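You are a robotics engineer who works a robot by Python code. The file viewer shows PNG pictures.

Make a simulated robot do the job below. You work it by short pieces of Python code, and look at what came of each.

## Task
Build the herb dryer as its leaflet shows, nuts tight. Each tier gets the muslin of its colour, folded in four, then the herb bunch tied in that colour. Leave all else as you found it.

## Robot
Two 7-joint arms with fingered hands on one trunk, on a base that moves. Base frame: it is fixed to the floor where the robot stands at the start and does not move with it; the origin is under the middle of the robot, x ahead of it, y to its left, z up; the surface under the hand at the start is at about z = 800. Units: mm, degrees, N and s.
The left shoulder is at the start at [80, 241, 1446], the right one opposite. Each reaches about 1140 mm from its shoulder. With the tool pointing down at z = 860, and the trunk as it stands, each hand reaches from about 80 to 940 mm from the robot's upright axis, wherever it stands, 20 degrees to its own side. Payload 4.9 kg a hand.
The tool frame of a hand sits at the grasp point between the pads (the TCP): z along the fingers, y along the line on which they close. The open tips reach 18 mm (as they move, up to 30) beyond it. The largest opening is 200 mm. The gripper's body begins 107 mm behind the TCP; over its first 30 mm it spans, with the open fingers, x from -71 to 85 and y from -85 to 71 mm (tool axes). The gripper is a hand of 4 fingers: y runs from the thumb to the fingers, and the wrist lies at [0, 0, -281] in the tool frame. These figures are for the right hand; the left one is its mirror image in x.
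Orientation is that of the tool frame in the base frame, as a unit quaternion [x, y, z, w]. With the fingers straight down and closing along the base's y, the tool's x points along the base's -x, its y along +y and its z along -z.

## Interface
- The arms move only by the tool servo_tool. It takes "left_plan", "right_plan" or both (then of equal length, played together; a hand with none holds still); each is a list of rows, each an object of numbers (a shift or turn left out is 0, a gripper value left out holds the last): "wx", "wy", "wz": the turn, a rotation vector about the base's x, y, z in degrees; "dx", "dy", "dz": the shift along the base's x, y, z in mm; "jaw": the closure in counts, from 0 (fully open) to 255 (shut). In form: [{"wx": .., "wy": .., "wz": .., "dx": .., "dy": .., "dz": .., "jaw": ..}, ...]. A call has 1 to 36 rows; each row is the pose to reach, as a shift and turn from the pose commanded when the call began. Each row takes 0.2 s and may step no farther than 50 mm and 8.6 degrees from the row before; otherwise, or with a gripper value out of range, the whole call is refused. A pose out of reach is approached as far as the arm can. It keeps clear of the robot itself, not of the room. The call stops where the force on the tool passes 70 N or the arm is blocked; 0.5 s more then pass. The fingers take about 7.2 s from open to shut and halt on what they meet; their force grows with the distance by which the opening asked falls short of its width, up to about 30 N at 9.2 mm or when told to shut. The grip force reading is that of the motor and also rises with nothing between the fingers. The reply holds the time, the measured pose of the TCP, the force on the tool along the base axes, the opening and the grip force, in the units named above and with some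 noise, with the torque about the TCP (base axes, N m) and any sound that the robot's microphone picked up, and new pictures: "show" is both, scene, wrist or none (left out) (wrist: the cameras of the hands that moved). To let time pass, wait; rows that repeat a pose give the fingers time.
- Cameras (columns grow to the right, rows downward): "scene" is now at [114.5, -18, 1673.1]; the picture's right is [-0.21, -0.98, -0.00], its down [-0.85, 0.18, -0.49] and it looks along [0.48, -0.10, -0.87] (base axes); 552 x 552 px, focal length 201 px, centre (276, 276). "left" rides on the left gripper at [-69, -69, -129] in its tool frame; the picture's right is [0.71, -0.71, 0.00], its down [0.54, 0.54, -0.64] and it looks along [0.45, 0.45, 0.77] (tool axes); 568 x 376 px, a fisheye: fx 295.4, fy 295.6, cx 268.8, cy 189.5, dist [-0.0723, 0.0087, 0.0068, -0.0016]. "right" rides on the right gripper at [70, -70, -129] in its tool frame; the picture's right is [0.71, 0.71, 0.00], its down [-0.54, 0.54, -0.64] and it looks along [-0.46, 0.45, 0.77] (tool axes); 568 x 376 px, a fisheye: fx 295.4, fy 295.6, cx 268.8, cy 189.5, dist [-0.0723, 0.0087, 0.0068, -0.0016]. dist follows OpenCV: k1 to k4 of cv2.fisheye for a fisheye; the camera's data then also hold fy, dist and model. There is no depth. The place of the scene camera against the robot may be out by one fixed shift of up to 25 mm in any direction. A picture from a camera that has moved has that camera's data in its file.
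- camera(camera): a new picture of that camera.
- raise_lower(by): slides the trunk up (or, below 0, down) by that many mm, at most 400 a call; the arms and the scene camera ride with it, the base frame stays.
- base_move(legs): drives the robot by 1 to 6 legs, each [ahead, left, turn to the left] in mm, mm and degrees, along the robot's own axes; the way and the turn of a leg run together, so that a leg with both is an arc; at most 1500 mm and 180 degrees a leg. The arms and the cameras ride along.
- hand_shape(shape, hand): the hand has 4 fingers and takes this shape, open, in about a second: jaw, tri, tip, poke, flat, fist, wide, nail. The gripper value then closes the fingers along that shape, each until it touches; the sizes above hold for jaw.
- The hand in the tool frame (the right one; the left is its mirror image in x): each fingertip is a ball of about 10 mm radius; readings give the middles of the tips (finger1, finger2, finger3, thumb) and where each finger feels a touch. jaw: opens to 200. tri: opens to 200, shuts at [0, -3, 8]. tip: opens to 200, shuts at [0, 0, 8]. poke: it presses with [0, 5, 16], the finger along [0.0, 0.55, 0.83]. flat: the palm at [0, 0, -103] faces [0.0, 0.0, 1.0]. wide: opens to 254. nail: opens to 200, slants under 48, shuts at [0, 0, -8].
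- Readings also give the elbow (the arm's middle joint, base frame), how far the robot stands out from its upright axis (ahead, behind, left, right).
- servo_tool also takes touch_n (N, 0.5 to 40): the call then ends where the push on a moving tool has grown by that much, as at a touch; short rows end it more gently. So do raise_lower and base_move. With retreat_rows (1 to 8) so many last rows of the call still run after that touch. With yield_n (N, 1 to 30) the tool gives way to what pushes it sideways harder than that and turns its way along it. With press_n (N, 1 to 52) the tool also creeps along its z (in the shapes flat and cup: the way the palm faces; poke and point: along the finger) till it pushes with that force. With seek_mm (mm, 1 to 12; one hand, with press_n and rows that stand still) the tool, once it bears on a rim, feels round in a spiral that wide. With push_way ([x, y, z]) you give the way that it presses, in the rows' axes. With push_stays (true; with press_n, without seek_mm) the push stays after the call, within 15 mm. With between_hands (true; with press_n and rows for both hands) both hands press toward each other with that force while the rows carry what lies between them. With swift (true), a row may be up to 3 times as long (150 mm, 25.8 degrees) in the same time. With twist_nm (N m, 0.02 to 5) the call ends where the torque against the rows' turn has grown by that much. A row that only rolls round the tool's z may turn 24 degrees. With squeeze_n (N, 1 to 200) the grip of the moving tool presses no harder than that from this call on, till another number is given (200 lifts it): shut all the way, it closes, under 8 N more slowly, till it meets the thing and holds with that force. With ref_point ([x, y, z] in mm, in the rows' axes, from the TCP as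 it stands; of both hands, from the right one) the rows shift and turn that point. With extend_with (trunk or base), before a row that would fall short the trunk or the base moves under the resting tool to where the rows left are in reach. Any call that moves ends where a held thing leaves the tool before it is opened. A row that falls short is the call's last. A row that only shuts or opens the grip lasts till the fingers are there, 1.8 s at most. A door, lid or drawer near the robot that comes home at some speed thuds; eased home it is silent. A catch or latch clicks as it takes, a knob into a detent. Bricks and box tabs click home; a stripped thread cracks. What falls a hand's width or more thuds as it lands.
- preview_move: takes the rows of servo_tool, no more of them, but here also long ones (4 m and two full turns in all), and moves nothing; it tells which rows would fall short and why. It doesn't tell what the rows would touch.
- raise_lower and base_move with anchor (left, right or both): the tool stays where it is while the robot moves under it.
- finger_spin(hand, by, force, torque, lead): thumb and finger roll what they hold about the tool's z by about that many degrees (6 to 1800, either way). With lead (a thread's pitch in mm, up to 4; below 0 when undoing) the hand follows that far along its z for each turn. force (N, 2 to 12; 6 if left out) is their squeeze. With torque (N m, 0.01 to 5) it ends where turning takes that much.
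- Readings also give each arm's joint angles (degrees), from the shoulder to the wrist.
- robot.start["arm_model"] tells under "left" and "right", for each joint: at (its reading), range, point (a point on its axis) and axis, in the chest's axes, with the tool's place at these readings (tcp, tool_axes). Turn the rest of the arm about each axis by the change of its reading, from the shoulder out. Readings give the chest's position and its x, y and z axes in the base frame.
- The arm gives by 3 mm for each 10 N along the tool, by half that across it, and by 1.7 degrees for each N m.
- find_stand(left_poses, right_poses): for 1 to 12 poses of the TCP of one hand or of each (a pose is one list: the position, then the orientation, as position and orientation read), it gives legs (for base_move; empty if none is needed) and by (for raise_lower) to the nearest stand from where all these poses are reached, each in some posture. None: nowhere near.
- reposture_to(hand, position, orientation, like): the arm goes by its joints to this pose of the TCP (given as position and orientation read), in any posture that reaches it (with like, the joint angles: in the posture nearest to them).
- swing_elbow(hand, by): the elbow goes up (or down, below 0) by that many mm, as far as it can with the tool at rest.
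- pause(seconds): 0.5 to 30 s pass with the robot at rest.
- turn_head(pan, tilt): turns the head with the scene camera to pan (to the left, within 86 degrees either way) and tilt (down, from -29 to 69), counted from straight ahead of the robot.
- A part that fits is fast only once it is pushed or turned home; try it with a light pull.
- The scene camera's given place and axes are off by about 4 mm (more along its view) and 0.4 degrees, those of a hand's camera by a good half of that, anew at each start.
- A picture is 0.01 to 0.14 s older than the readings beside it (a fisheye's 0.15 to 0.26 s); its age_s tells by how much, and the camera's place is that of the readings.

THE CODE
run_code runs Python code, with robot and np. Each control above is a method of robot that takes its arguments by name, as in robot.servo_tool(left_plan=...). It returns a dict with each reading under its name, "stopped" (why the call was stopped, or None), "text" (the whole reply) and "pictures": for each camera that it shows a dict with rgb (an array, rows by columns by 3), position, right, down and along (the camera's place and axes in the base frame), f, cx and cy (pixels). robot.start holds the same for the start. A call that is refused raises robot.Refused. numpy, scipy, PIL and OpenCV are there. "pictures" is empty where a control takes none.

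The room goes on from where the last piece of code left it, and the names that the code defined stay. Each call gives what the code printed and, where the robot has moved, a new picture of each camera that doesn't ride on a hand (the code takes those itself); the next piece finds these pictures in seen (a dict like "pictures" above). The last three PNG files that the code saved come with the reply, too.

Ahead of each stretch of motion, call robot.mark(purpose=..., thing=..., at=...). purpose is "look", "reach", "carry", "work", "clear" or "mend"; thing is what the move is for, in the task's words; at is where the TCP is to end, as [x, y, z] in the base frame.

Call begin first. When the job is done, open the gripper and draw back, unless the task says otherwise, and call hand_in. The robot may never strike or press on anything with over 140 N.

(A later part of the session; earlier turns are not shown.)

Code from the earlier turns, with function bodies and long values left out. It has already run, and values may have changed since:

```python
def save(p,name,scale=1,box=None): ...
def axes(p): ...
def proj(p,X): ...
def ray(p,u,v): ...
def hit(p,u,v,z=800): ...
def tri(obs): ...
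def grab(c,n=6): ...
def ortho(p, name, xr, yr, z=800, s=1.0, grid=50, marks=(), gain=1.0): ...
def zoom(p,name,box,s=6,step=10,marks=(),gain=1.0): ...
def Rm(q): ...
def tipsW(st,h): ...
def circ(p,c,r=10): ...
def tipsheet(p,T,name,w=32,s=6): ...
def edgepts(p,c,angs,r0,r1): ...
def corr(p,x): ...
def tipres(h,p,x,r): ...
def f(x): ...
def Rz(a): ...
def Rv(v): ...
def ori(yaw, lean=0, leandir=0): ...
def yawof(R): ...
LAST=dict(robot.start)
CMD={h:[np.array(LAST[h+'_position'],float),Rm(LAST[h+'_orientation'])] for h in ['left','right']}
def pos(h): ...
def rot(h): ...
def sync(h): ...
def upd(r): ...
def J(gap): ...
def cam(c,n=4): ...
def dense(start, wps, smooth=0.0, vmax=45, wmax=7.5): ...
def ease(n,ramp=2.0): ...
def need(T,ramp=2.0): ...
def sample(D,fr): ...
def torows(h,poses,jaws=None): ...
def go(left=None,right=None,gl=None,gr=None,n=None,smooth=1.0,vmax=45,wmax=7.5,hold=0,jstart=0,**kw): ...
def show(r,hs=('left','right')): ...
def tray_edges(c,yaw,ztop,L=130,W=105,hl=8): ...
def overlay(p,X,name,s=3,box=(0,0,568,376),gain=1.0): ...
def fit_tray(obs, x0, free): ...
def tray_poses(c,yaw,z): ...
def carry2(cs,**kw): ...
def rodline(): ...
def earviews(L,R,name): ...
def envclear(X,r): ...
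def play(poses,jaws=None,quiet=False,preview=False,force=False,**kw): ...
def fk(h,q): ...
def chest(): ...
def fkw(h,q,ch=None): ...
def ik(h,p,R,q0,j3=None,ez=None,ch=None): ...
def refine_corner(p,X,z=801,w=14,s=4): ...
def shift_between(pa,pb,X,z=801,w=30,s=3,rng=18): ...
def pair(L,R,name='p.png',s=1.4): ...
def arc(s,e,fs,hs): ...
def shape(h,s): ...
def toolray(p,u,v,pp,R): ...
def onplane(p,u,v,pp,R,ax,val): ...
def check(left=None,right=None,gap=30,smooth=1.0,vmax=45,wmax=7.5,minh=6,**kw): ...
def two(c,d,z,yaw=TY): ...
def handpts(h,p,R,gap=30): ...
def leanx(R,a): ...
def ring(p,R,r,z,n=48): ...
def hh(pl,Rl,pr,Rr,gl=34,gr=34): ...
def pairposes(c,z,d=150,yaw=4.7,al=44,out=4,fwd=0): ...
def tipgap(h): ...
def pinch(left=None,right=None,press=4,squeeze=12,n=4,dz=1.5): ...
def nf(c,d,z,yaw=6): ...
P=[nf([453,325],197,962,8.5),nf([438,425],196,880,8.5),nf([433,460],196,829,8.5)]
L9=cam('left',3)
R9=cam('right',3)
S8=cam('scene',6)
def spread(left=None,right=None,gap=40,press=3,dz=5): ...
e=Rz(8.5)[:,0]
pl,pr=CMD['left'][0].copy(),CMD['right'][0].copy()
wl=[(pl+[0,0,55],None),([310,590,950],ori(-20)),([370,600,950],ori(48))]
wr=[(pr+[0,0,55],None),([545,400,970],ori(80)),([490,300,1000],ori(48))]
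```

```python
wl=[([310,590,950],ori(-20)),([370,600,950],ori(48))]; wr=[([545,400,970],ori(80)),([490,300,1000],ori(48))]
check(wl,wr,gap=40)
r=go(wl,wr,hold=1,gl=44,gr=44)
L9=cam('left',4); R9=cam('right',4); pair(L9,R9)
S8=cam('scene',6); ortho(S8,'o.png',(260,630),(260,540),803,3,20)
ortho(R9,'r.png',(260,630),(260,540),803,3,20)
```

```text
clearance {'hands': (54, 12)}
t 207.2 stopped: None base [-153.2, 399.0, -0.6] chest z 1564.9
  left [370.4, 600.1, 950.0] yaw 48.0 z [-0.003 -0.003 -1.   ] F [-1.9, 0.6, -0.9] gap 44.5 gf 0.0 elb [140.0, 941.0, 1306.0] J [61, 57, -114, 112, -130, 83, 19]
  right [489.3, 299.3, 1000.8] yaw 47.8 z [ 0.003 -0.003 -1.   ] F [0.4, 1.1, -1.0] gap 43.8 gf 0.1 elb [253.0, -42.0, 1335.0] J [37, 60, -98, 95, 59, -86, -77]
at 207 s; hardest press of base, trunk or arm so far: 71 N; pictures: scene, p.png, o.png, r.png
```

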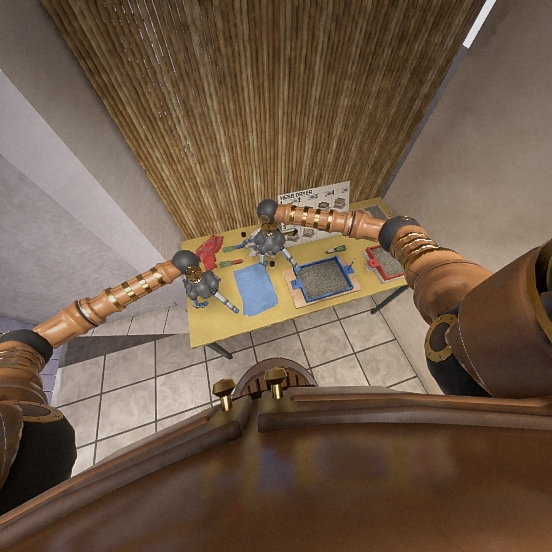

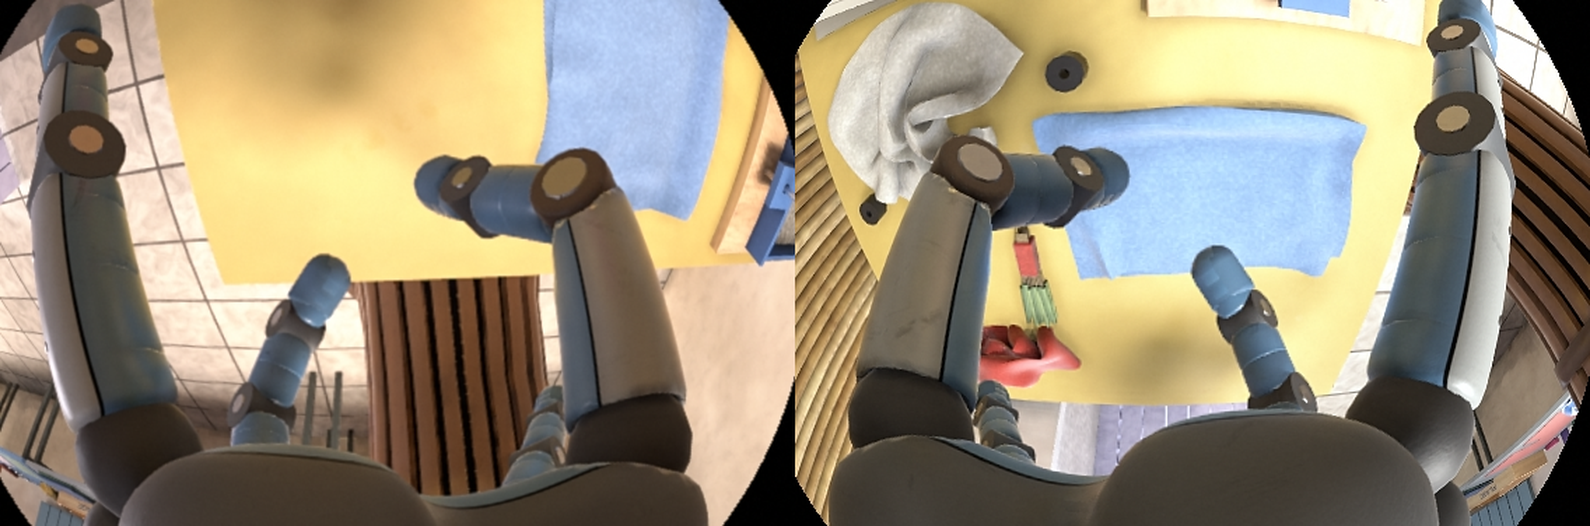

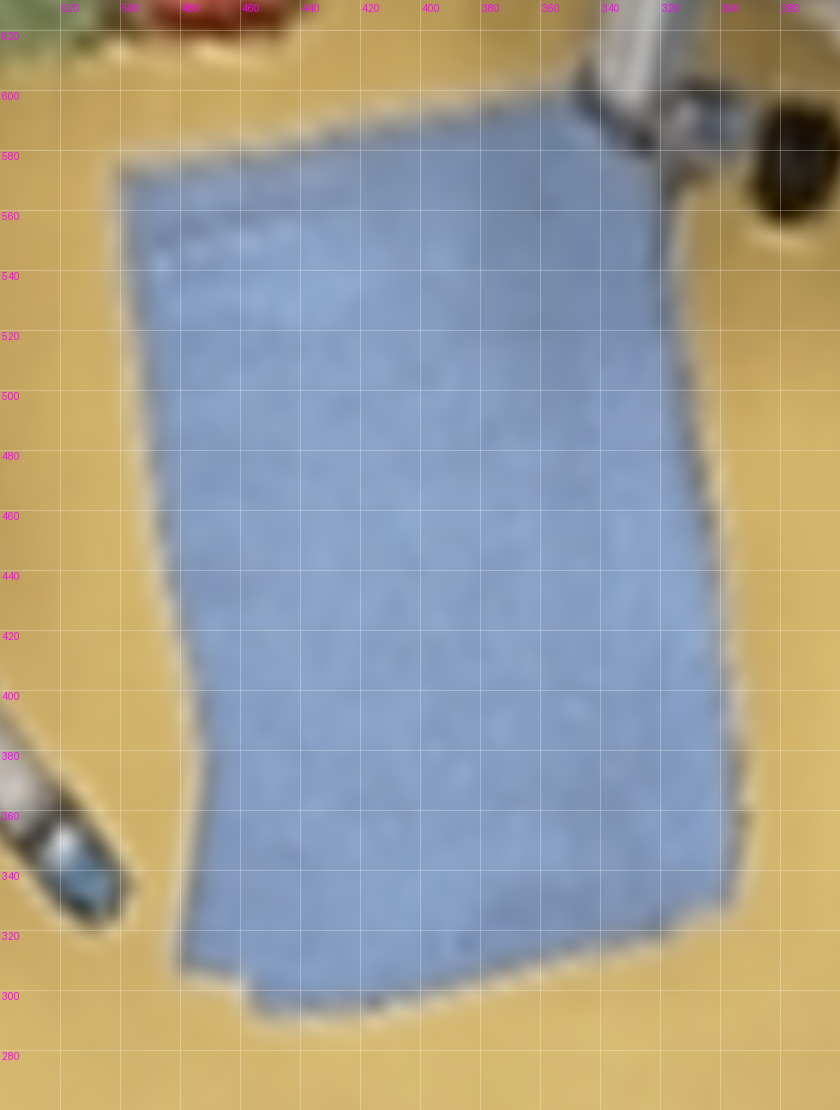

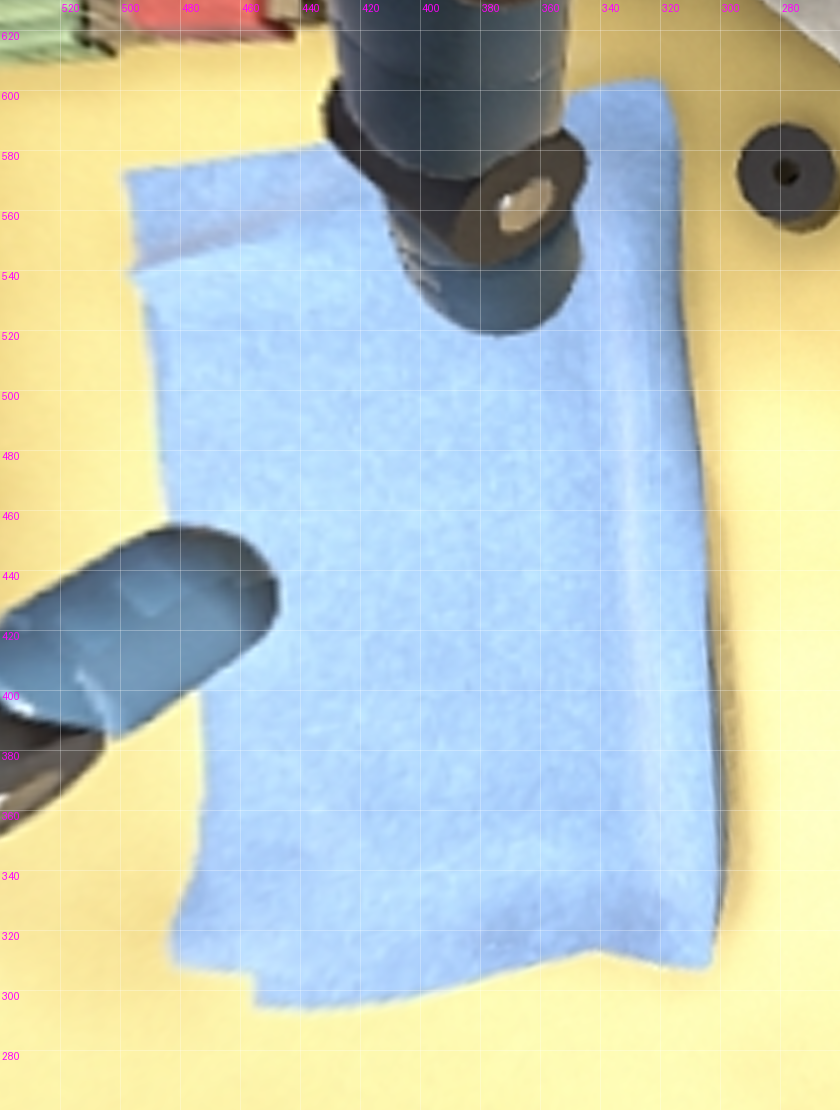

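```python
def lowest(h,p,R,gap): A,r=handpts(h,p,R,gap); return (A[:,2]-r).min()
res=[]
for yl in(8,25,40,55,140,155):
  for lean in(10,16,22):
    Rl=ori(yl,lean,-82); pl=np.array([435,466,825.]); pl[2]+=max(0,808-lowest('left',pl,Rl,0))
    for yr in(35,45,55,65,75,125,135,145):
        off=12+28*abs(np.sin(np.radians(98-yr))); pr=np.array([457,305,821.])+Rz(8)[:,1]*off
        c=min(hh(pl,Rl,pr,ori(yr),0,g) for g in(36,0))
        ev=min(min(envclear(*handpts('right',pr,ori(yr),g)).values()) for g in(36,0))
        if c>4 and ev>3: res.append((yl,lean,round(pl[2]),yr,round(off),round(c),round(ev)))
for x in res: print(x)
```

```text
(8, 10, 828, 35, 37, 8, 34)
(8, 10, 828, 45, 34, 8, 15)
(8, 10, 828, 135, 29, 10, 23)
(8, 10, 828, 145, 32, 9, 45)
(8, 16, 829, 35, 37, 20, 34)
(8, 16, 829, 45, 34, 19, 15)
(8, 16, 829, 135, 29, 10, 23)
(8, 16, 829, 145, 32, 11, 45)
(8, 22, 830, 35, 37, 26, 34)
(8, 22, 830, 45, 34, 19, 15)
(8, 22, 830, 135, 29, 10, 23)
(8, 22, 830, 145, 32, 10, 45)
(25, 10, 830, 35, 37, 9, 34)
(25, 10, 830, 45, 34, 10, 15)
(25, 16, 834, 35, 37, 20, 34)
(25, 16, 834, 45, 34, 21, 15)
(25, 22, 837, 35, 37, 29, 34)
(25, 22, 837, 45, 34, 30, 15)
(25, 22, 837, 135, 29, 4, 23)
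(40, 10, 835, 35, 37, 13, 34)
(40, 10, 835, 45, 34, 12, 15)
(40, 16, 841, 35, 37, 25, 34)
(40, 16, 841, 45, 34, 28, 15)
(40, 22, 847, 35, 37, 32, 34)
(40, 22, 847, 45, 34, 35, 15)
(55, 10, 839, 35, 37, 11, 34)
(55, 10, 839, 45, 34, 11, 15)
(55, 16, 847, 35, 37, 20, 34)
(55, 16, 847, 45, 34, 17, 15)
(55, 22, 856, 35, 37, 23, 34)
(55, 22, 856, 45, 34, 19, 15)
(140, 10, 839, 135, 29, 10, 23)
(140, 10, 839, 145, 32, 12, 45)
(140, 16, 848, 135, 29, 11, 23)
(140, 16, 848, 145, 32, 14, 45)
(140, 22, 856, 135, 29, 13, 23)
(140, 22, 856, 145, 32, 15, 45)
(155, 10, 835, 135, 29, 13, 23)
(155, 10, 835, 145, 32, 13, 45)
(155, 16, 842, 135, 29, 16, 23)
(155, 16, 842, 145, 32, 29, 45)
(155, 22, 848, 135, 29, 21, 23)
(155, 22, 848, 145, 32, 34, 45)
at 207 s; hardest press of base, trunk or arm so far: 71 N; pictures: none, as the robot has not moved
```

```python
import inspect
p=cam('scene',4)
save(p,'scene.png') if False else None
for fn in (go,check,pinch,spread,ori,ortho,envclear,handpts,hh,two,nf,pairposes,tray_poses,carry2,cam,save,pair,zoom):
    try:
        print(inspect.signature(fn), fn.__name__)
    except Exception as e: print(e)
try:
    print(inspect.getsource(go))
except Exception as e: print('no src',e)
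ortho(p,'o1.png',(230,900),(-250,760),800,1.2,50)
```

```text
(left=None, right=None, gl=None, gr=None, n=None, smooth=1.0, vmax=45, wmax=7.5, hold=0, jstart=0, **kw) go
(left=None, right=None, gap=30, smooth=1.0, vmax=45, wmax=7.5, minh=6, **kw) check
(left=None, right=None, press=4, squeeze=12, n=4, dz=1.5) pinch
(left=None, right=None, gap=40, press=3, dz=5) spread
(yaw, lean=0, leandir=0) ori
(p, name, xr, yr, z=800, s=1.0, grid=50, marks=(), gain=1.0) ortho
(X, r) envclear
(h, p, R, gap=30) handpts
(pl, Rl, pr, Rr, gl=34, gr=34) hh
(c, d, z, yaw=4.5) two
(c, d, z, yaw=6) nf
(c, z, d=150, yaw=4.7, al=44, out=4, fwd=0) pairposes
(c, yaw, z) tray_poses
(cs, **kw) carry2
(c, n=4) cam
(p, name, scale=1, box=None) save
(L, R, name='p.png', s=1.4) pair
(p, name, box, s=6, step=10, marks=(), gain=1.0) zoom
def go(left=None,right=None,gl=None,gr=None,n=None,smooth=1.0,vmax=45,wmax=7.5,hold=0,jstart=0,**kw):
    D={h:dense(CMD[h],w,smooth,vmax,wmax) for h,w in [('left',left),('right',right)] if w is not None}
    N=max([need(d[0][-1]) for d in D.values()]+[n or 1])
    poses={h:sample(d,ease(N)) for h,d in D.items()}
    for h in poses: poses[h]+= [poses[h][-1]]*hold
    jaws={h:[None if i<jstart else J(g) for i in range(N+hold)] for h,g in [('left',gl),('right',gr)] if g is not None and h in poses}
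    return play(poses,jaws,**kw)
at 207 s; hardest press of base, trunk or arm so far: 71 N; pictures: o1.png
```

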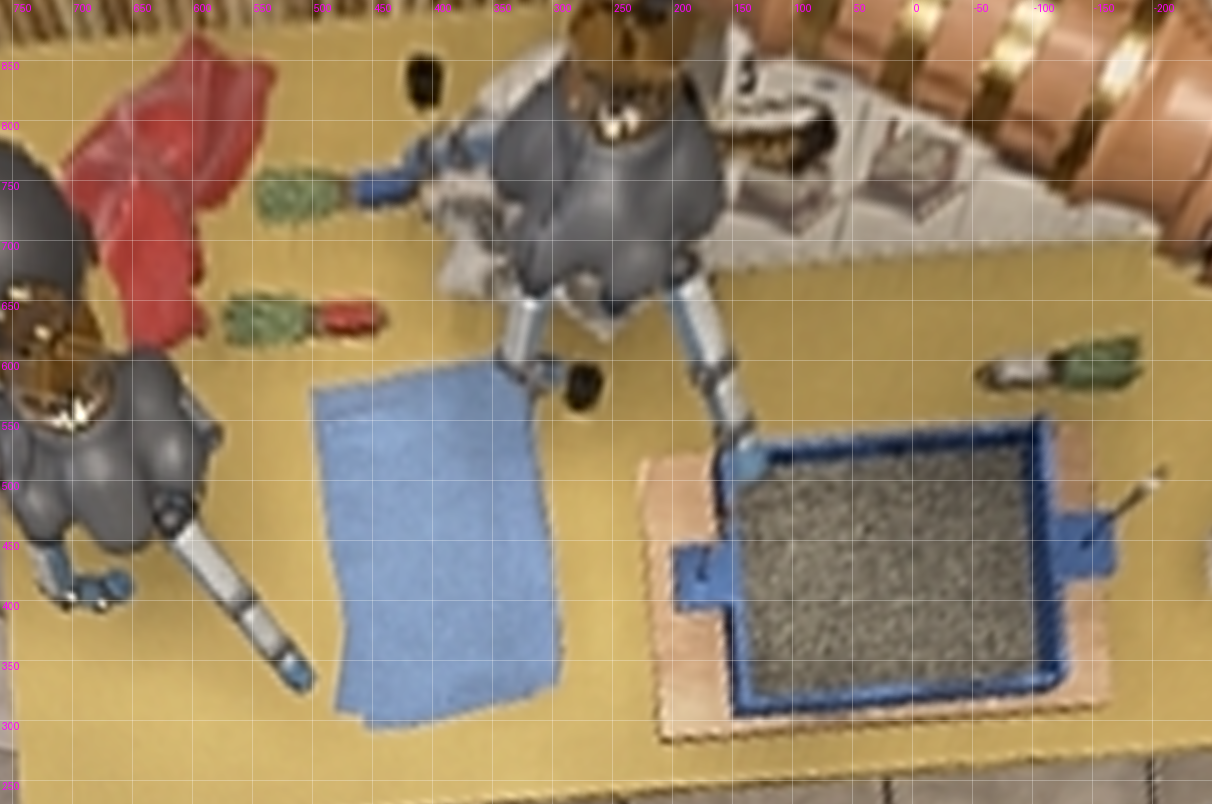

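```python
robot.mark(purpose='reach',thing='blue muslin',at=[435,461,822])
wl=[((425,480,875),ori(90)),((435,461,850),ori(98)),((435,461,825.5),ori(98))]
check(wl,None,gap=44)
r=go(left=wl,gl=44,hold=1,smooth=0.7)
L=cam('left',3); save(L,'l.png',2)
ortho(L,'o2.png',(280,620),(280,560),802,3,20,marks=[tuple(t) for t in tipsW(LAST,'left')[[1,3]]])
print(tipsW(LAST,'left').round(1))
```

```text
clearance {'hands': (50, 40)}
t 210.3 stopped: None base [-153.2, 399.0, -0.6] chest z 1565.2
  left [435.4, 461.0, 825.9] yaw 97.9 z [-0.001 -0.004 -1.   ] F [-2.2, 1.1, -0.7] gap 44.7 gf 0.0 elb [168.0, 768.0, 1207.0] J [37, 37, -95, 83, -142, 81, 61]
[[416.1 604.5 836.3]
 [403.3 455.7 818.4]
 [455.3 316.2 840.1]
 [466.5 465.7 817.5]]
at 210 s; hardest press of base, trunk or arm so far: 71 N; pictures: scene, l.png, o2.png
```

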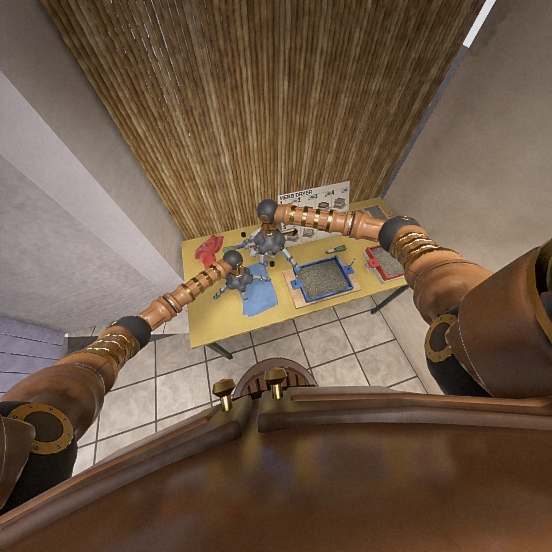

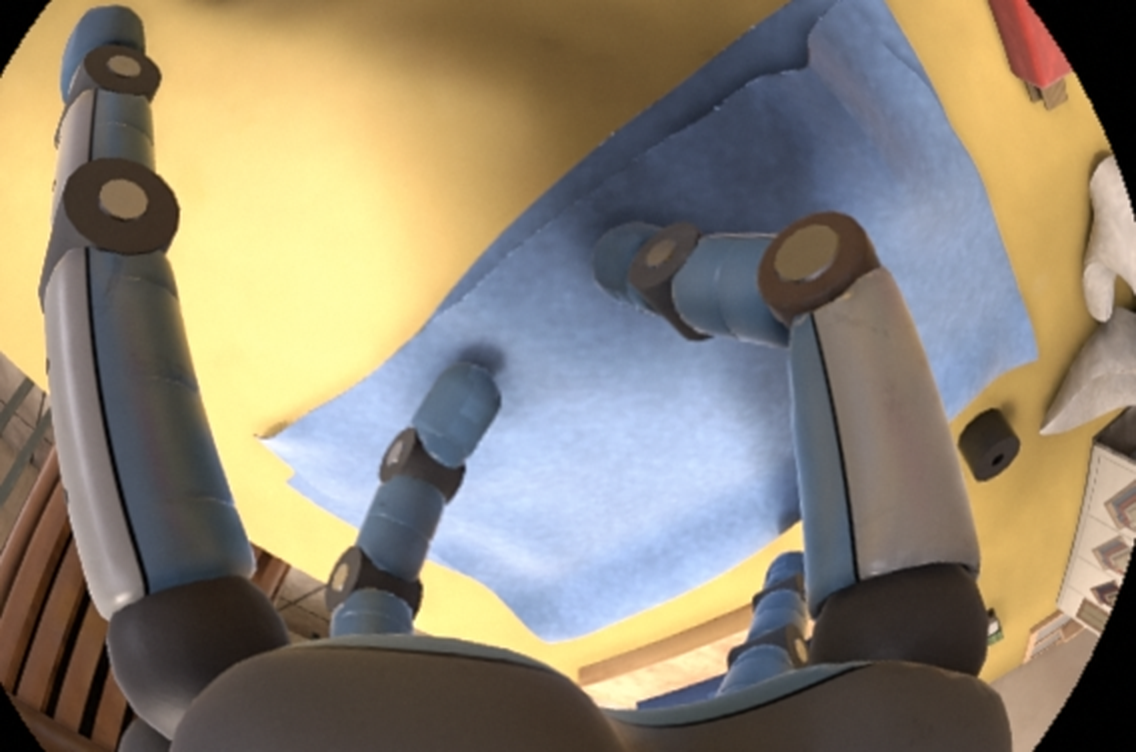

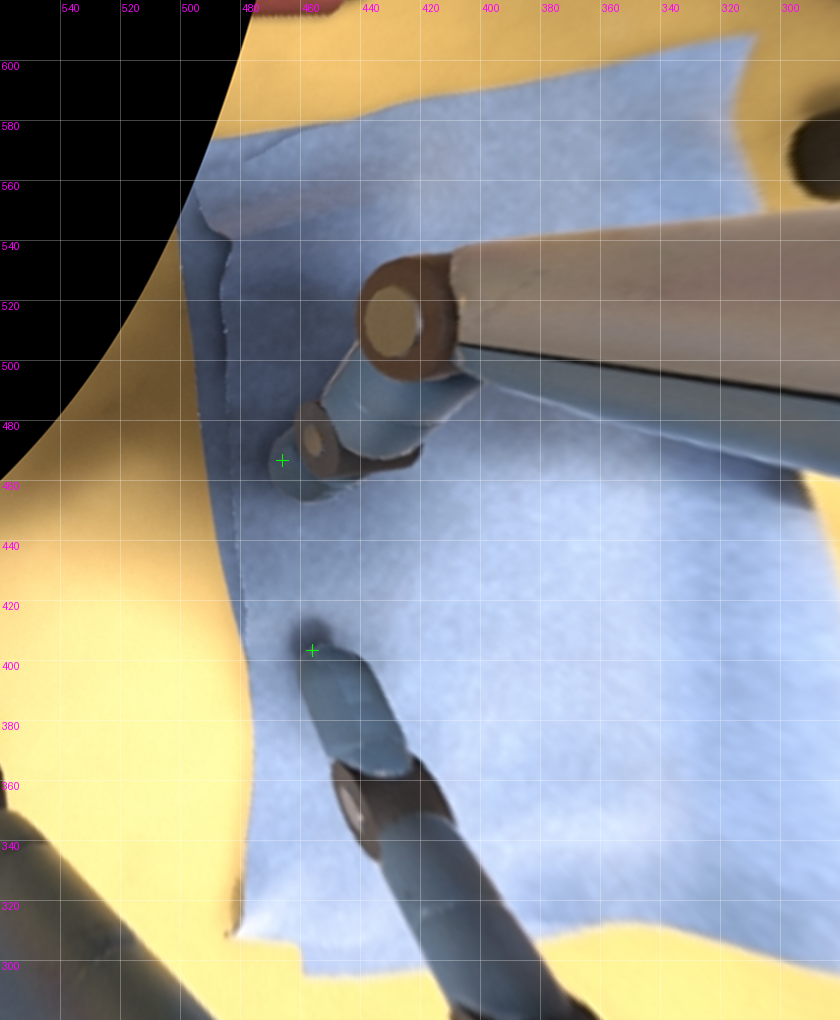

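```python
robot.mark(purpose='work',thing='blue muslin',at=[435,464,821])
r=go(left=[(CMD['left'][0]+[-0.5,3.5,-2],None)],n=4,press_n=5,quiet=True)
print(pos('left'),LAST['left_ft_force'])
r=go(left=[(CMD['left'][0],None)],gl=0,n=4,hold=3,press_n=5,squeeze_n=12)
print(tipgap('left'),tipsW(LAST,'left').round(1))
L=cam('left',3); save(L,'l.png',2)
```

```text
[434.9 463.8 820.3] [-2.1, -0.1, 6.3]
t 215.2 stopped: None base [-153.2, 399.0, -0.6] chest z 1565.2
  left [435.0, 464.5, 818.1] yaw 97.9 z [ 0.002 -0.004 -1.   ] F [0.1, 1.0, 4.6] gap 10.8 gf 12.2 elb [166.0, 768.0, 1206.0] J [38, 37, -96, 82, -143, 80, 60]
19.6 [[417.9 586.  813.8]
 [425.4 463.5 813.6]
 [450.2 349.5 812.5]
 [444.8 465.6 812.4]]
at 215 s; hardest press of base, trunk or arm so far: 71 N; pictures: scene, l.png
```

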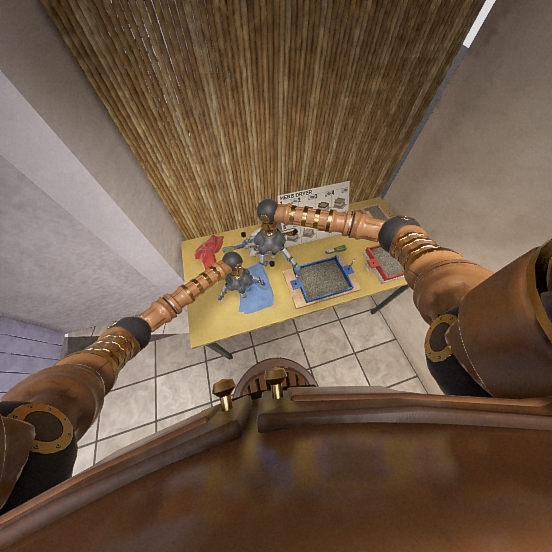

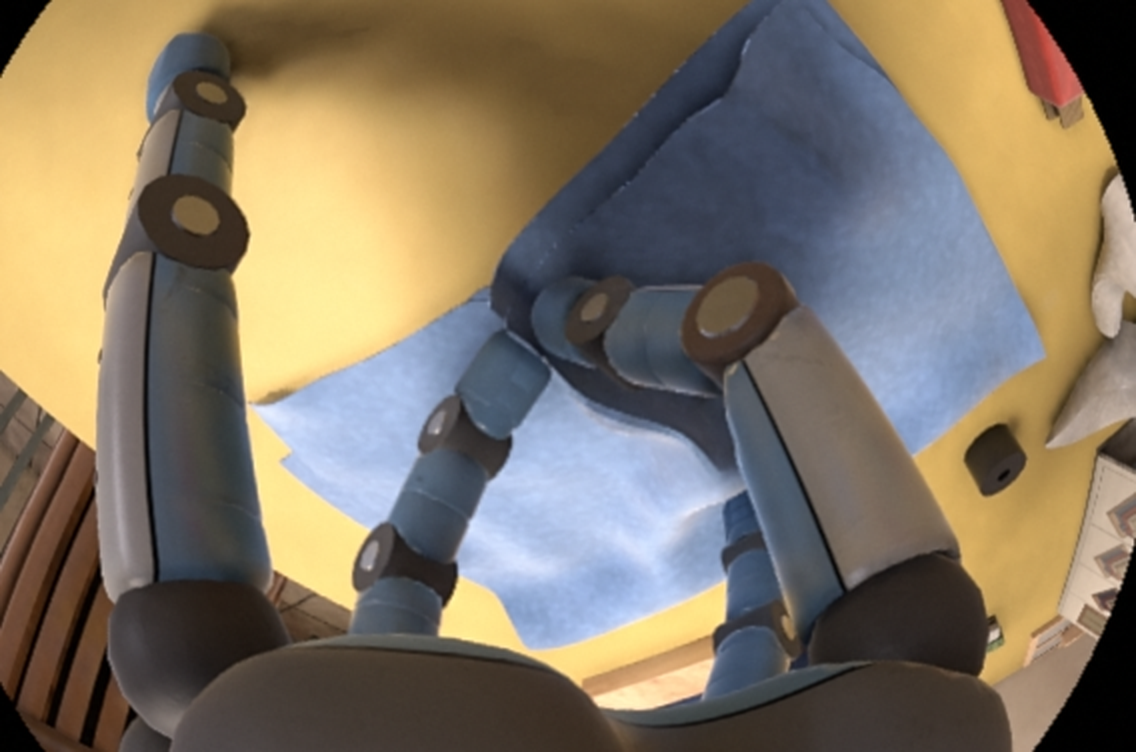

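```python
robot.mark(purpose='work',thing='blue muslin',at=[435,466,843])
wl=[((435,465,836),ori(96)),((435,465,841),ori(70,6,-82)),((435,466,843),ori(40,16,-82))]
check(wl,None,gap={'left':10,'right':44})
print([round(lowest('left',np.array(p,float),R,10),1) for p,R in wl])
r=go(left=wl,hold=1,smooth=0.7,vmax=20)
print(tipgap('left'),tipsW(LAST,'left').round(1))
L=cam('left',3); R=cam('right',3); pair(L,R,'p.png',1.6)
S=cam('scene',4); ortho(S,'o1.png',(250,650),(250,600),802,2.2,50)
```

```text
clearance {'hands': (56, 0)}
[np.float64(817.5), np.float64(813.9), np.float64(809.9)]
t 218.1 stopped: None base [-153.2, 399.0, -0.6] chest z 1564.5
  left [435.1, 466.3, 840.6] yaw 41.4 z [ 0.038 -0.271 -0.962] F [-1.1, -0.2, 0.8] gap 10.4 gf 12.0 elb [172.0, 847.0, 1248.0] J [48, 47, -110, 89, -127, 61, 3]
20.3 [[528.9 542.5 818.9]
 [426.9 471.3 833.6]
 [346.2 392.3 851.5]
 [441.4 457.3 836.6]]
at 218 s; hardest press of base, trunk or arm so far: 71 N; pictures: scene, p.png, o1.png
```

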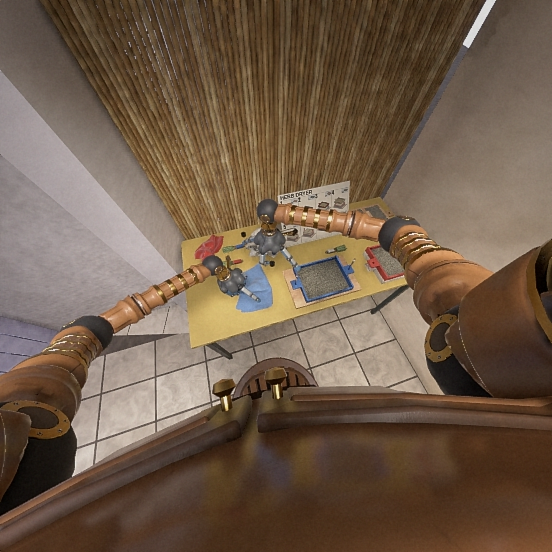

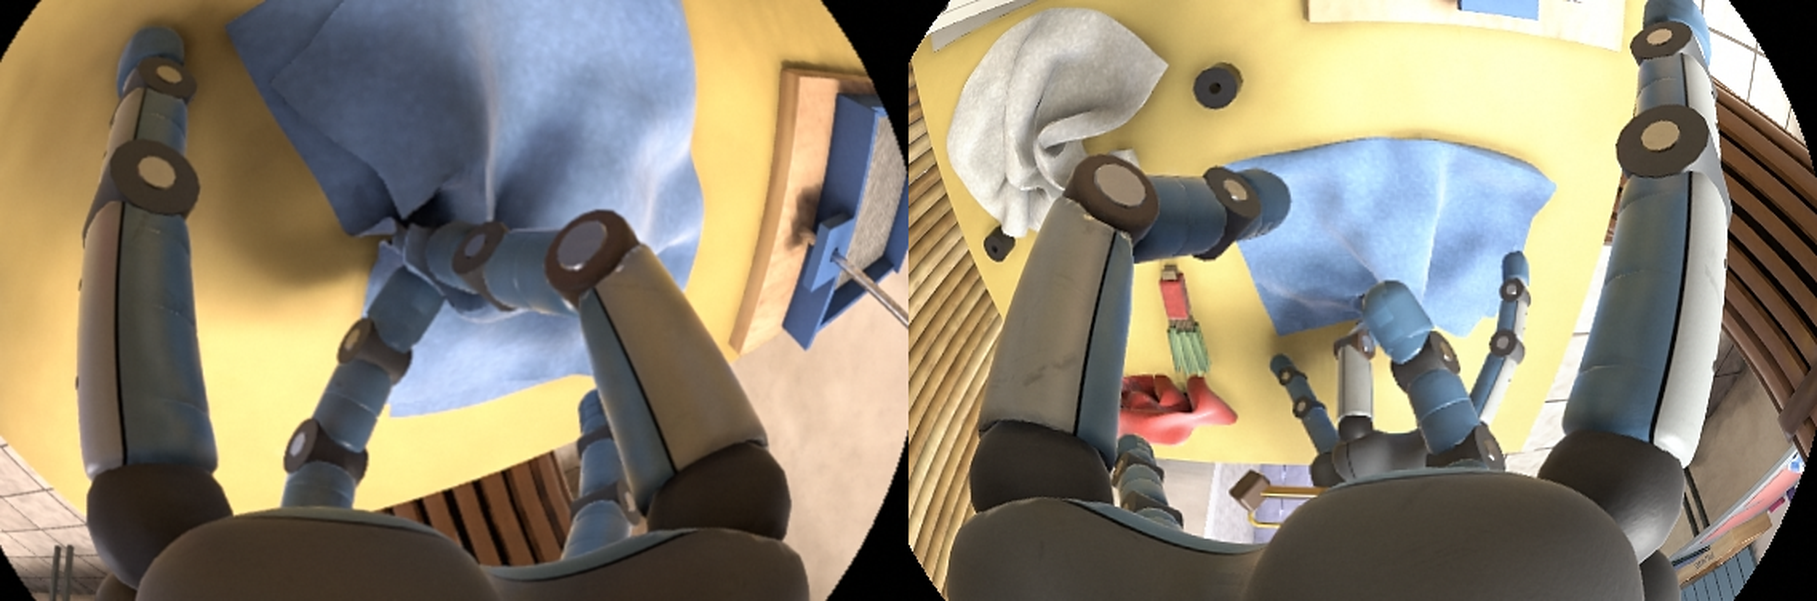

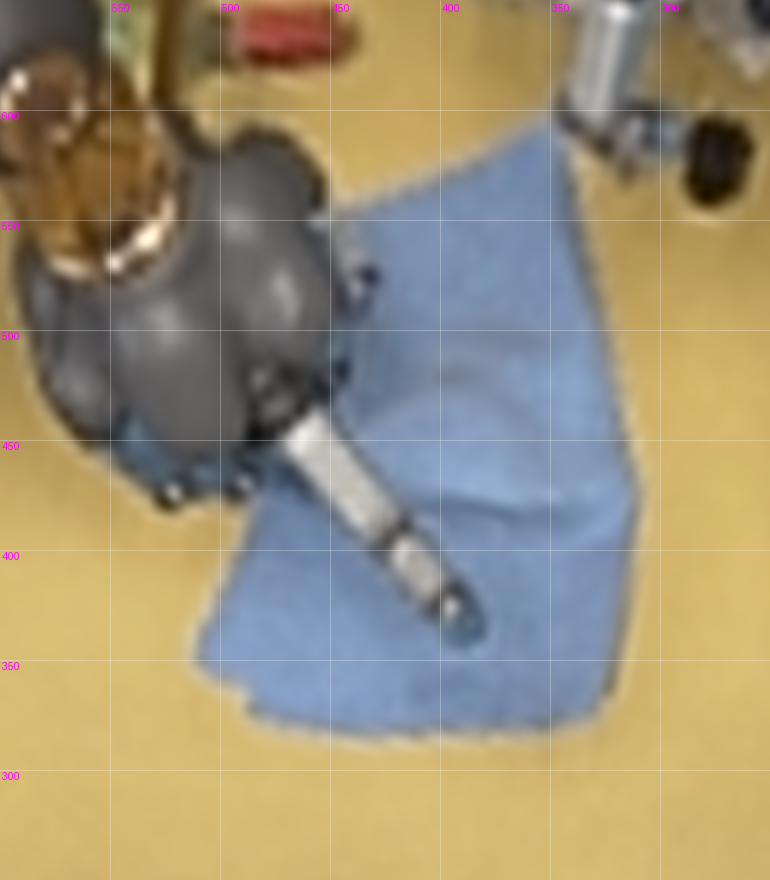

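```python
R=cam('right',4); ortho(R,'o2.png',(280,640),(260,520),805,3,20)
for yw in (30,40,50,60):
    for c in [(456,350),(452,355)]:
        for ln in (0,4):
            Rr=ori(yw,ln,98)
            X,rr=handpts('right',np.array([*c,822.]),Rr,36)
            print(yw,c,ln,'hh',round(hh(pos('left'),rot('left'),np.array([*c,822.]),Rr,10,36)),round(hh(pos('left'),rot('left'),np.array([*c,820.]),Rr,10,10)),'env',round(min(envclear(X,rr).values())))
```

```text
30 (456, 350) 0 hh 18 17 env 46
30 (456, 350) 4 hh 27 27 env 39
30 (452, 355) 0 hh 13 12 env 49
30 (452, 355) 4 hh 22 22 env 41
40 (456, 350) 0 hh 17 16 env 33
40 (456, 350) 4 hh 26 26 env 30
40 (452, 355) 0 hh 12 12 env 37
40 (452, 355) 4 hh 22 21 env 35
50 (456, 350) 0 hh 18 17 env 16
50 (456, 350) 4 hh 26 26 env 12
50 (452, 355) 0 hh 12 13 env 20
50 (452, 355) 4 hh 20 20 env 16
60 (456, 350) 0 hh 10 9 env 8
60 (456, 350) 4 hh 13 12 env 0
60 (452, 355) 0 hh 4 3 env 10
60 (452, 355) 4 hh 8 6 env 3
at 218 s; hardest press of base, trunk or arm so far: 71 N; pictures: o2.png
```

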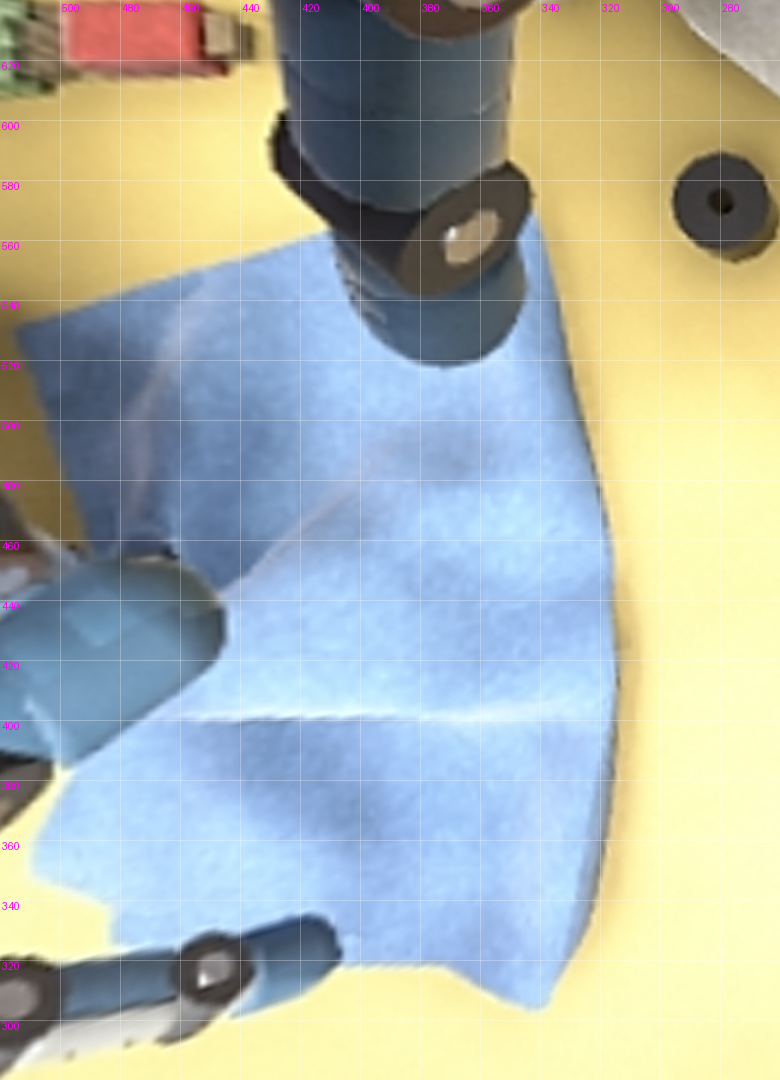

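```python
robot.mark(purpose='reach',thing='blue muslin',at=[448,350,824])
wr=[((458,325,900),ori(43)),((448,350,850),ori(42)),((448,350,828),ori(42))]
check(None,wr,gap={'left':10,'right':36})
r=go(right=wr,gr=36,hold=1,smooth=0.7)
R=cam('right',3); save(R,'r.png',2)
ortho(R,'o2.png',(340,560),(260,460),804,4,20,marks=[tuple(t) for t in tipsW(LAST,'right')[[1,3]]])
print(tipsW(LAST,'right').round(1),tipgap('left'))
```

```text
clearance {'hands': (16, 38), 'Rrodl': (19, 11), 'Rtier': (38, 34), 'Rboard': (32, 40)}
t 219.8 stopped: None base [-153.2, 399.0, -0.6] chest z 1564.1
  right [447.3, 348.8, 827.9] yaw 41.9 z [-0.003  0.001 -1.   ] F [1.5, 0.3, -0.6] gap 34.4 gf 0.1 elb [222.0, 28.0, 1255.0] J [30, 48, -103, 79, 48, -73, -72]
[[340.6 252.  840.5]
 [428.7 368.7 819.7]
 [556.6 446.1 840.9]
 [464.7 328.4 819.7]] 20.3
at 220 s; hardest press of base, trunk or arm so far: 71 N; pictures: scene, r.png, o2.png
```

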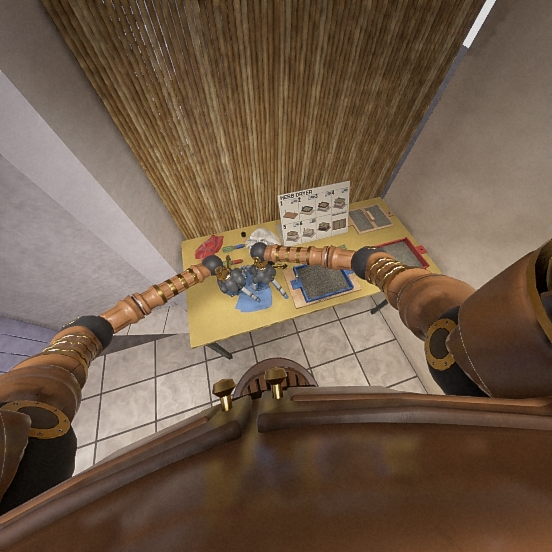

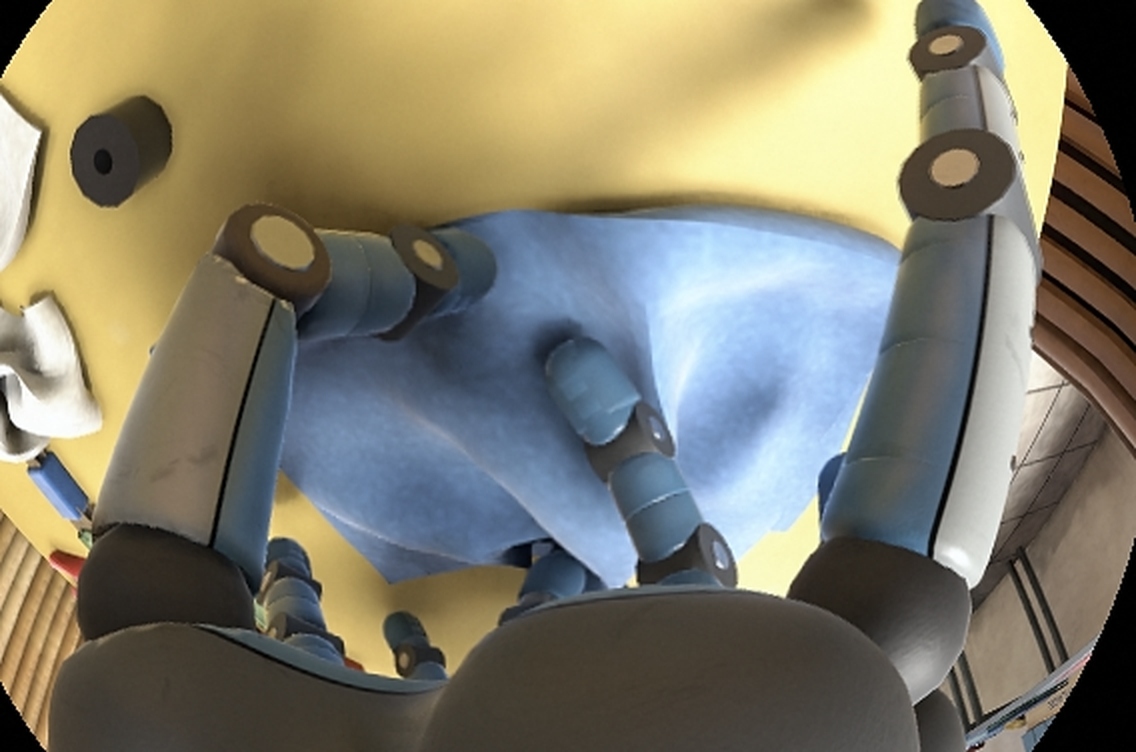

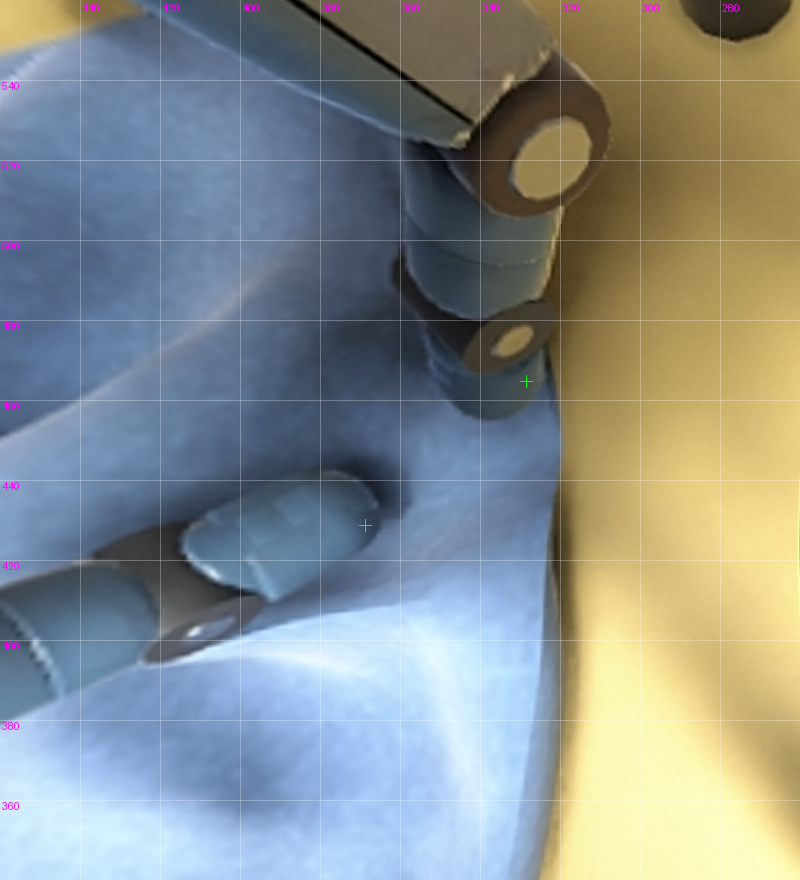

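```python
robot.mark(purpose='work',thing='blue muslin',at=[446,354,820])
r=go(right=[(np.array([446,354.5,824]),None)],n=4,press_n=5,quiet=True)
print(pos('right'),LAST['right_ft_force'],LAST['left_ft_force'])
r=go(right=[(CMD['right'][0],None)],gr=0,n=4,hold=3,press_n=5,squeeze_n=12)
print(tipgap('right'),tipgap('left'),tipsW(LAST,'right').round(1))
L=cam('left',3); R=cam('right',3); pair(L,R,'p.png',1.6)
```

```text
[445.7 353.4 819.4] [0.8, -0.3, 6.3] [-0.9, -0.1, 0.4]
t 225.0 stopped: None base [-153.2, 399.0, -0.6] chest z 1564.1
  right [445.4, 353.7, 818.7] yaw 41.9 z [-0.002 -0.001 -1.   ] F [0.8, -0.6, 4.2] gap 0.0 gf 12.1 elb [221.0, 35.0, 1251.0] J [29, 47, -103, 78, 48, -73, -72]
12.7 20.3 [[360.2 276.2 812.6]
 [440.1 362.4 811.8]
 [531.4 431.5 811.9]
 [447.1 351.8 812.1]]
at 225 s; hardest press of base, trunk or arm so far: 71 N; pictures: scene, p.png
```

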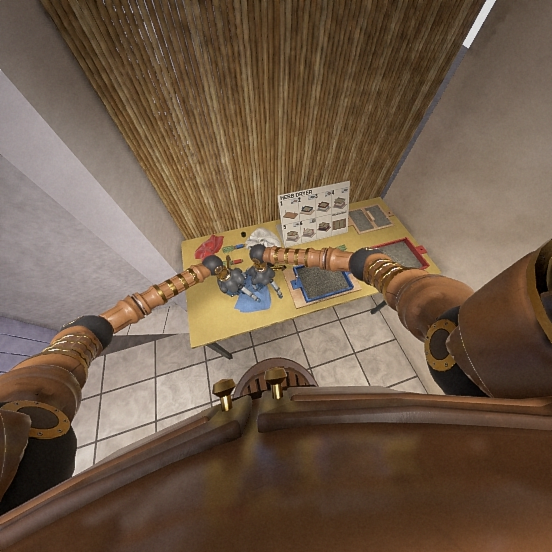

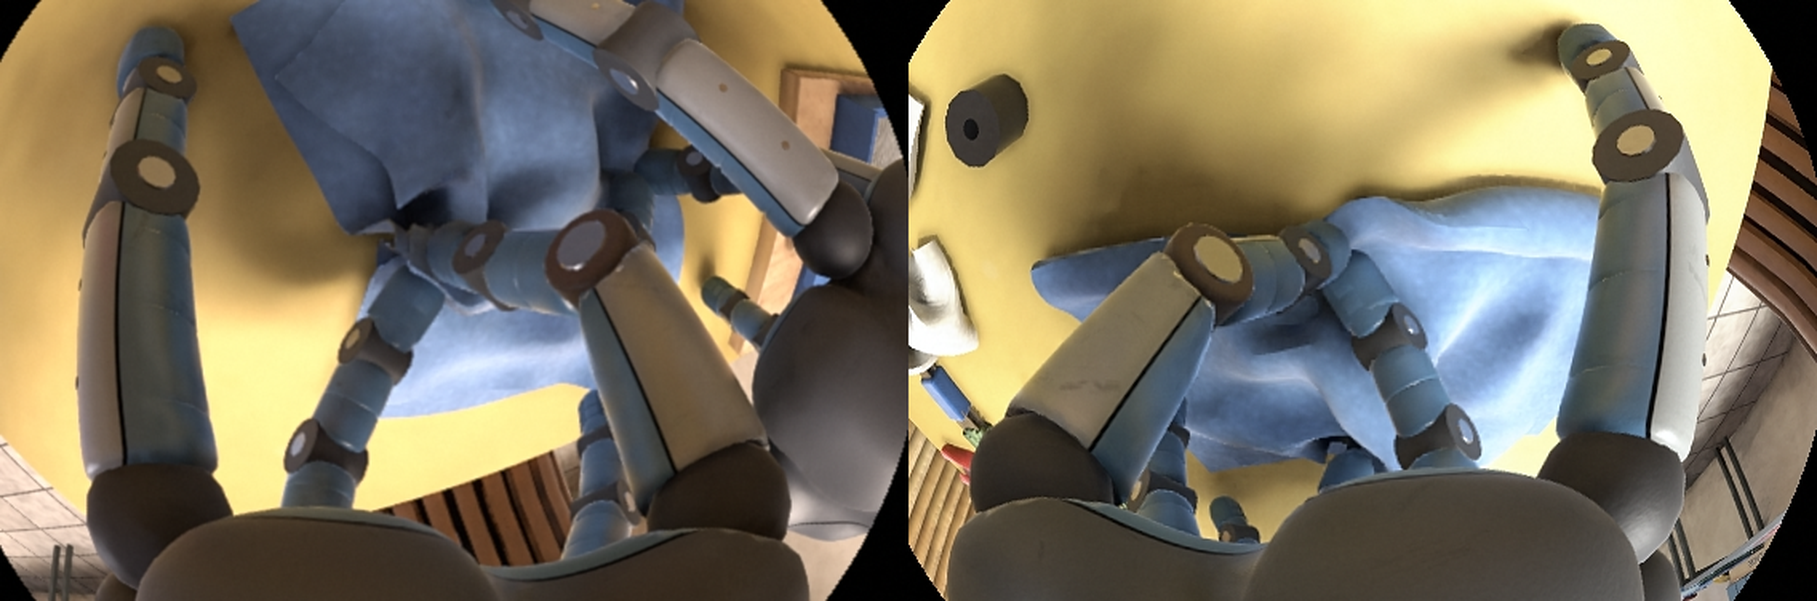

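```python
R=cam('right',6); L=cam('left',6)
zoom(R,'z1.png',(160,90,400,290),5,0)
zoom(L,'z2.png',(300,40,480,220),5,0,gain=1.4)
```

```text
at 225 s; hardest press of base, trunk or arm so far: 71 N; pictures: z1.png, z2.png
```

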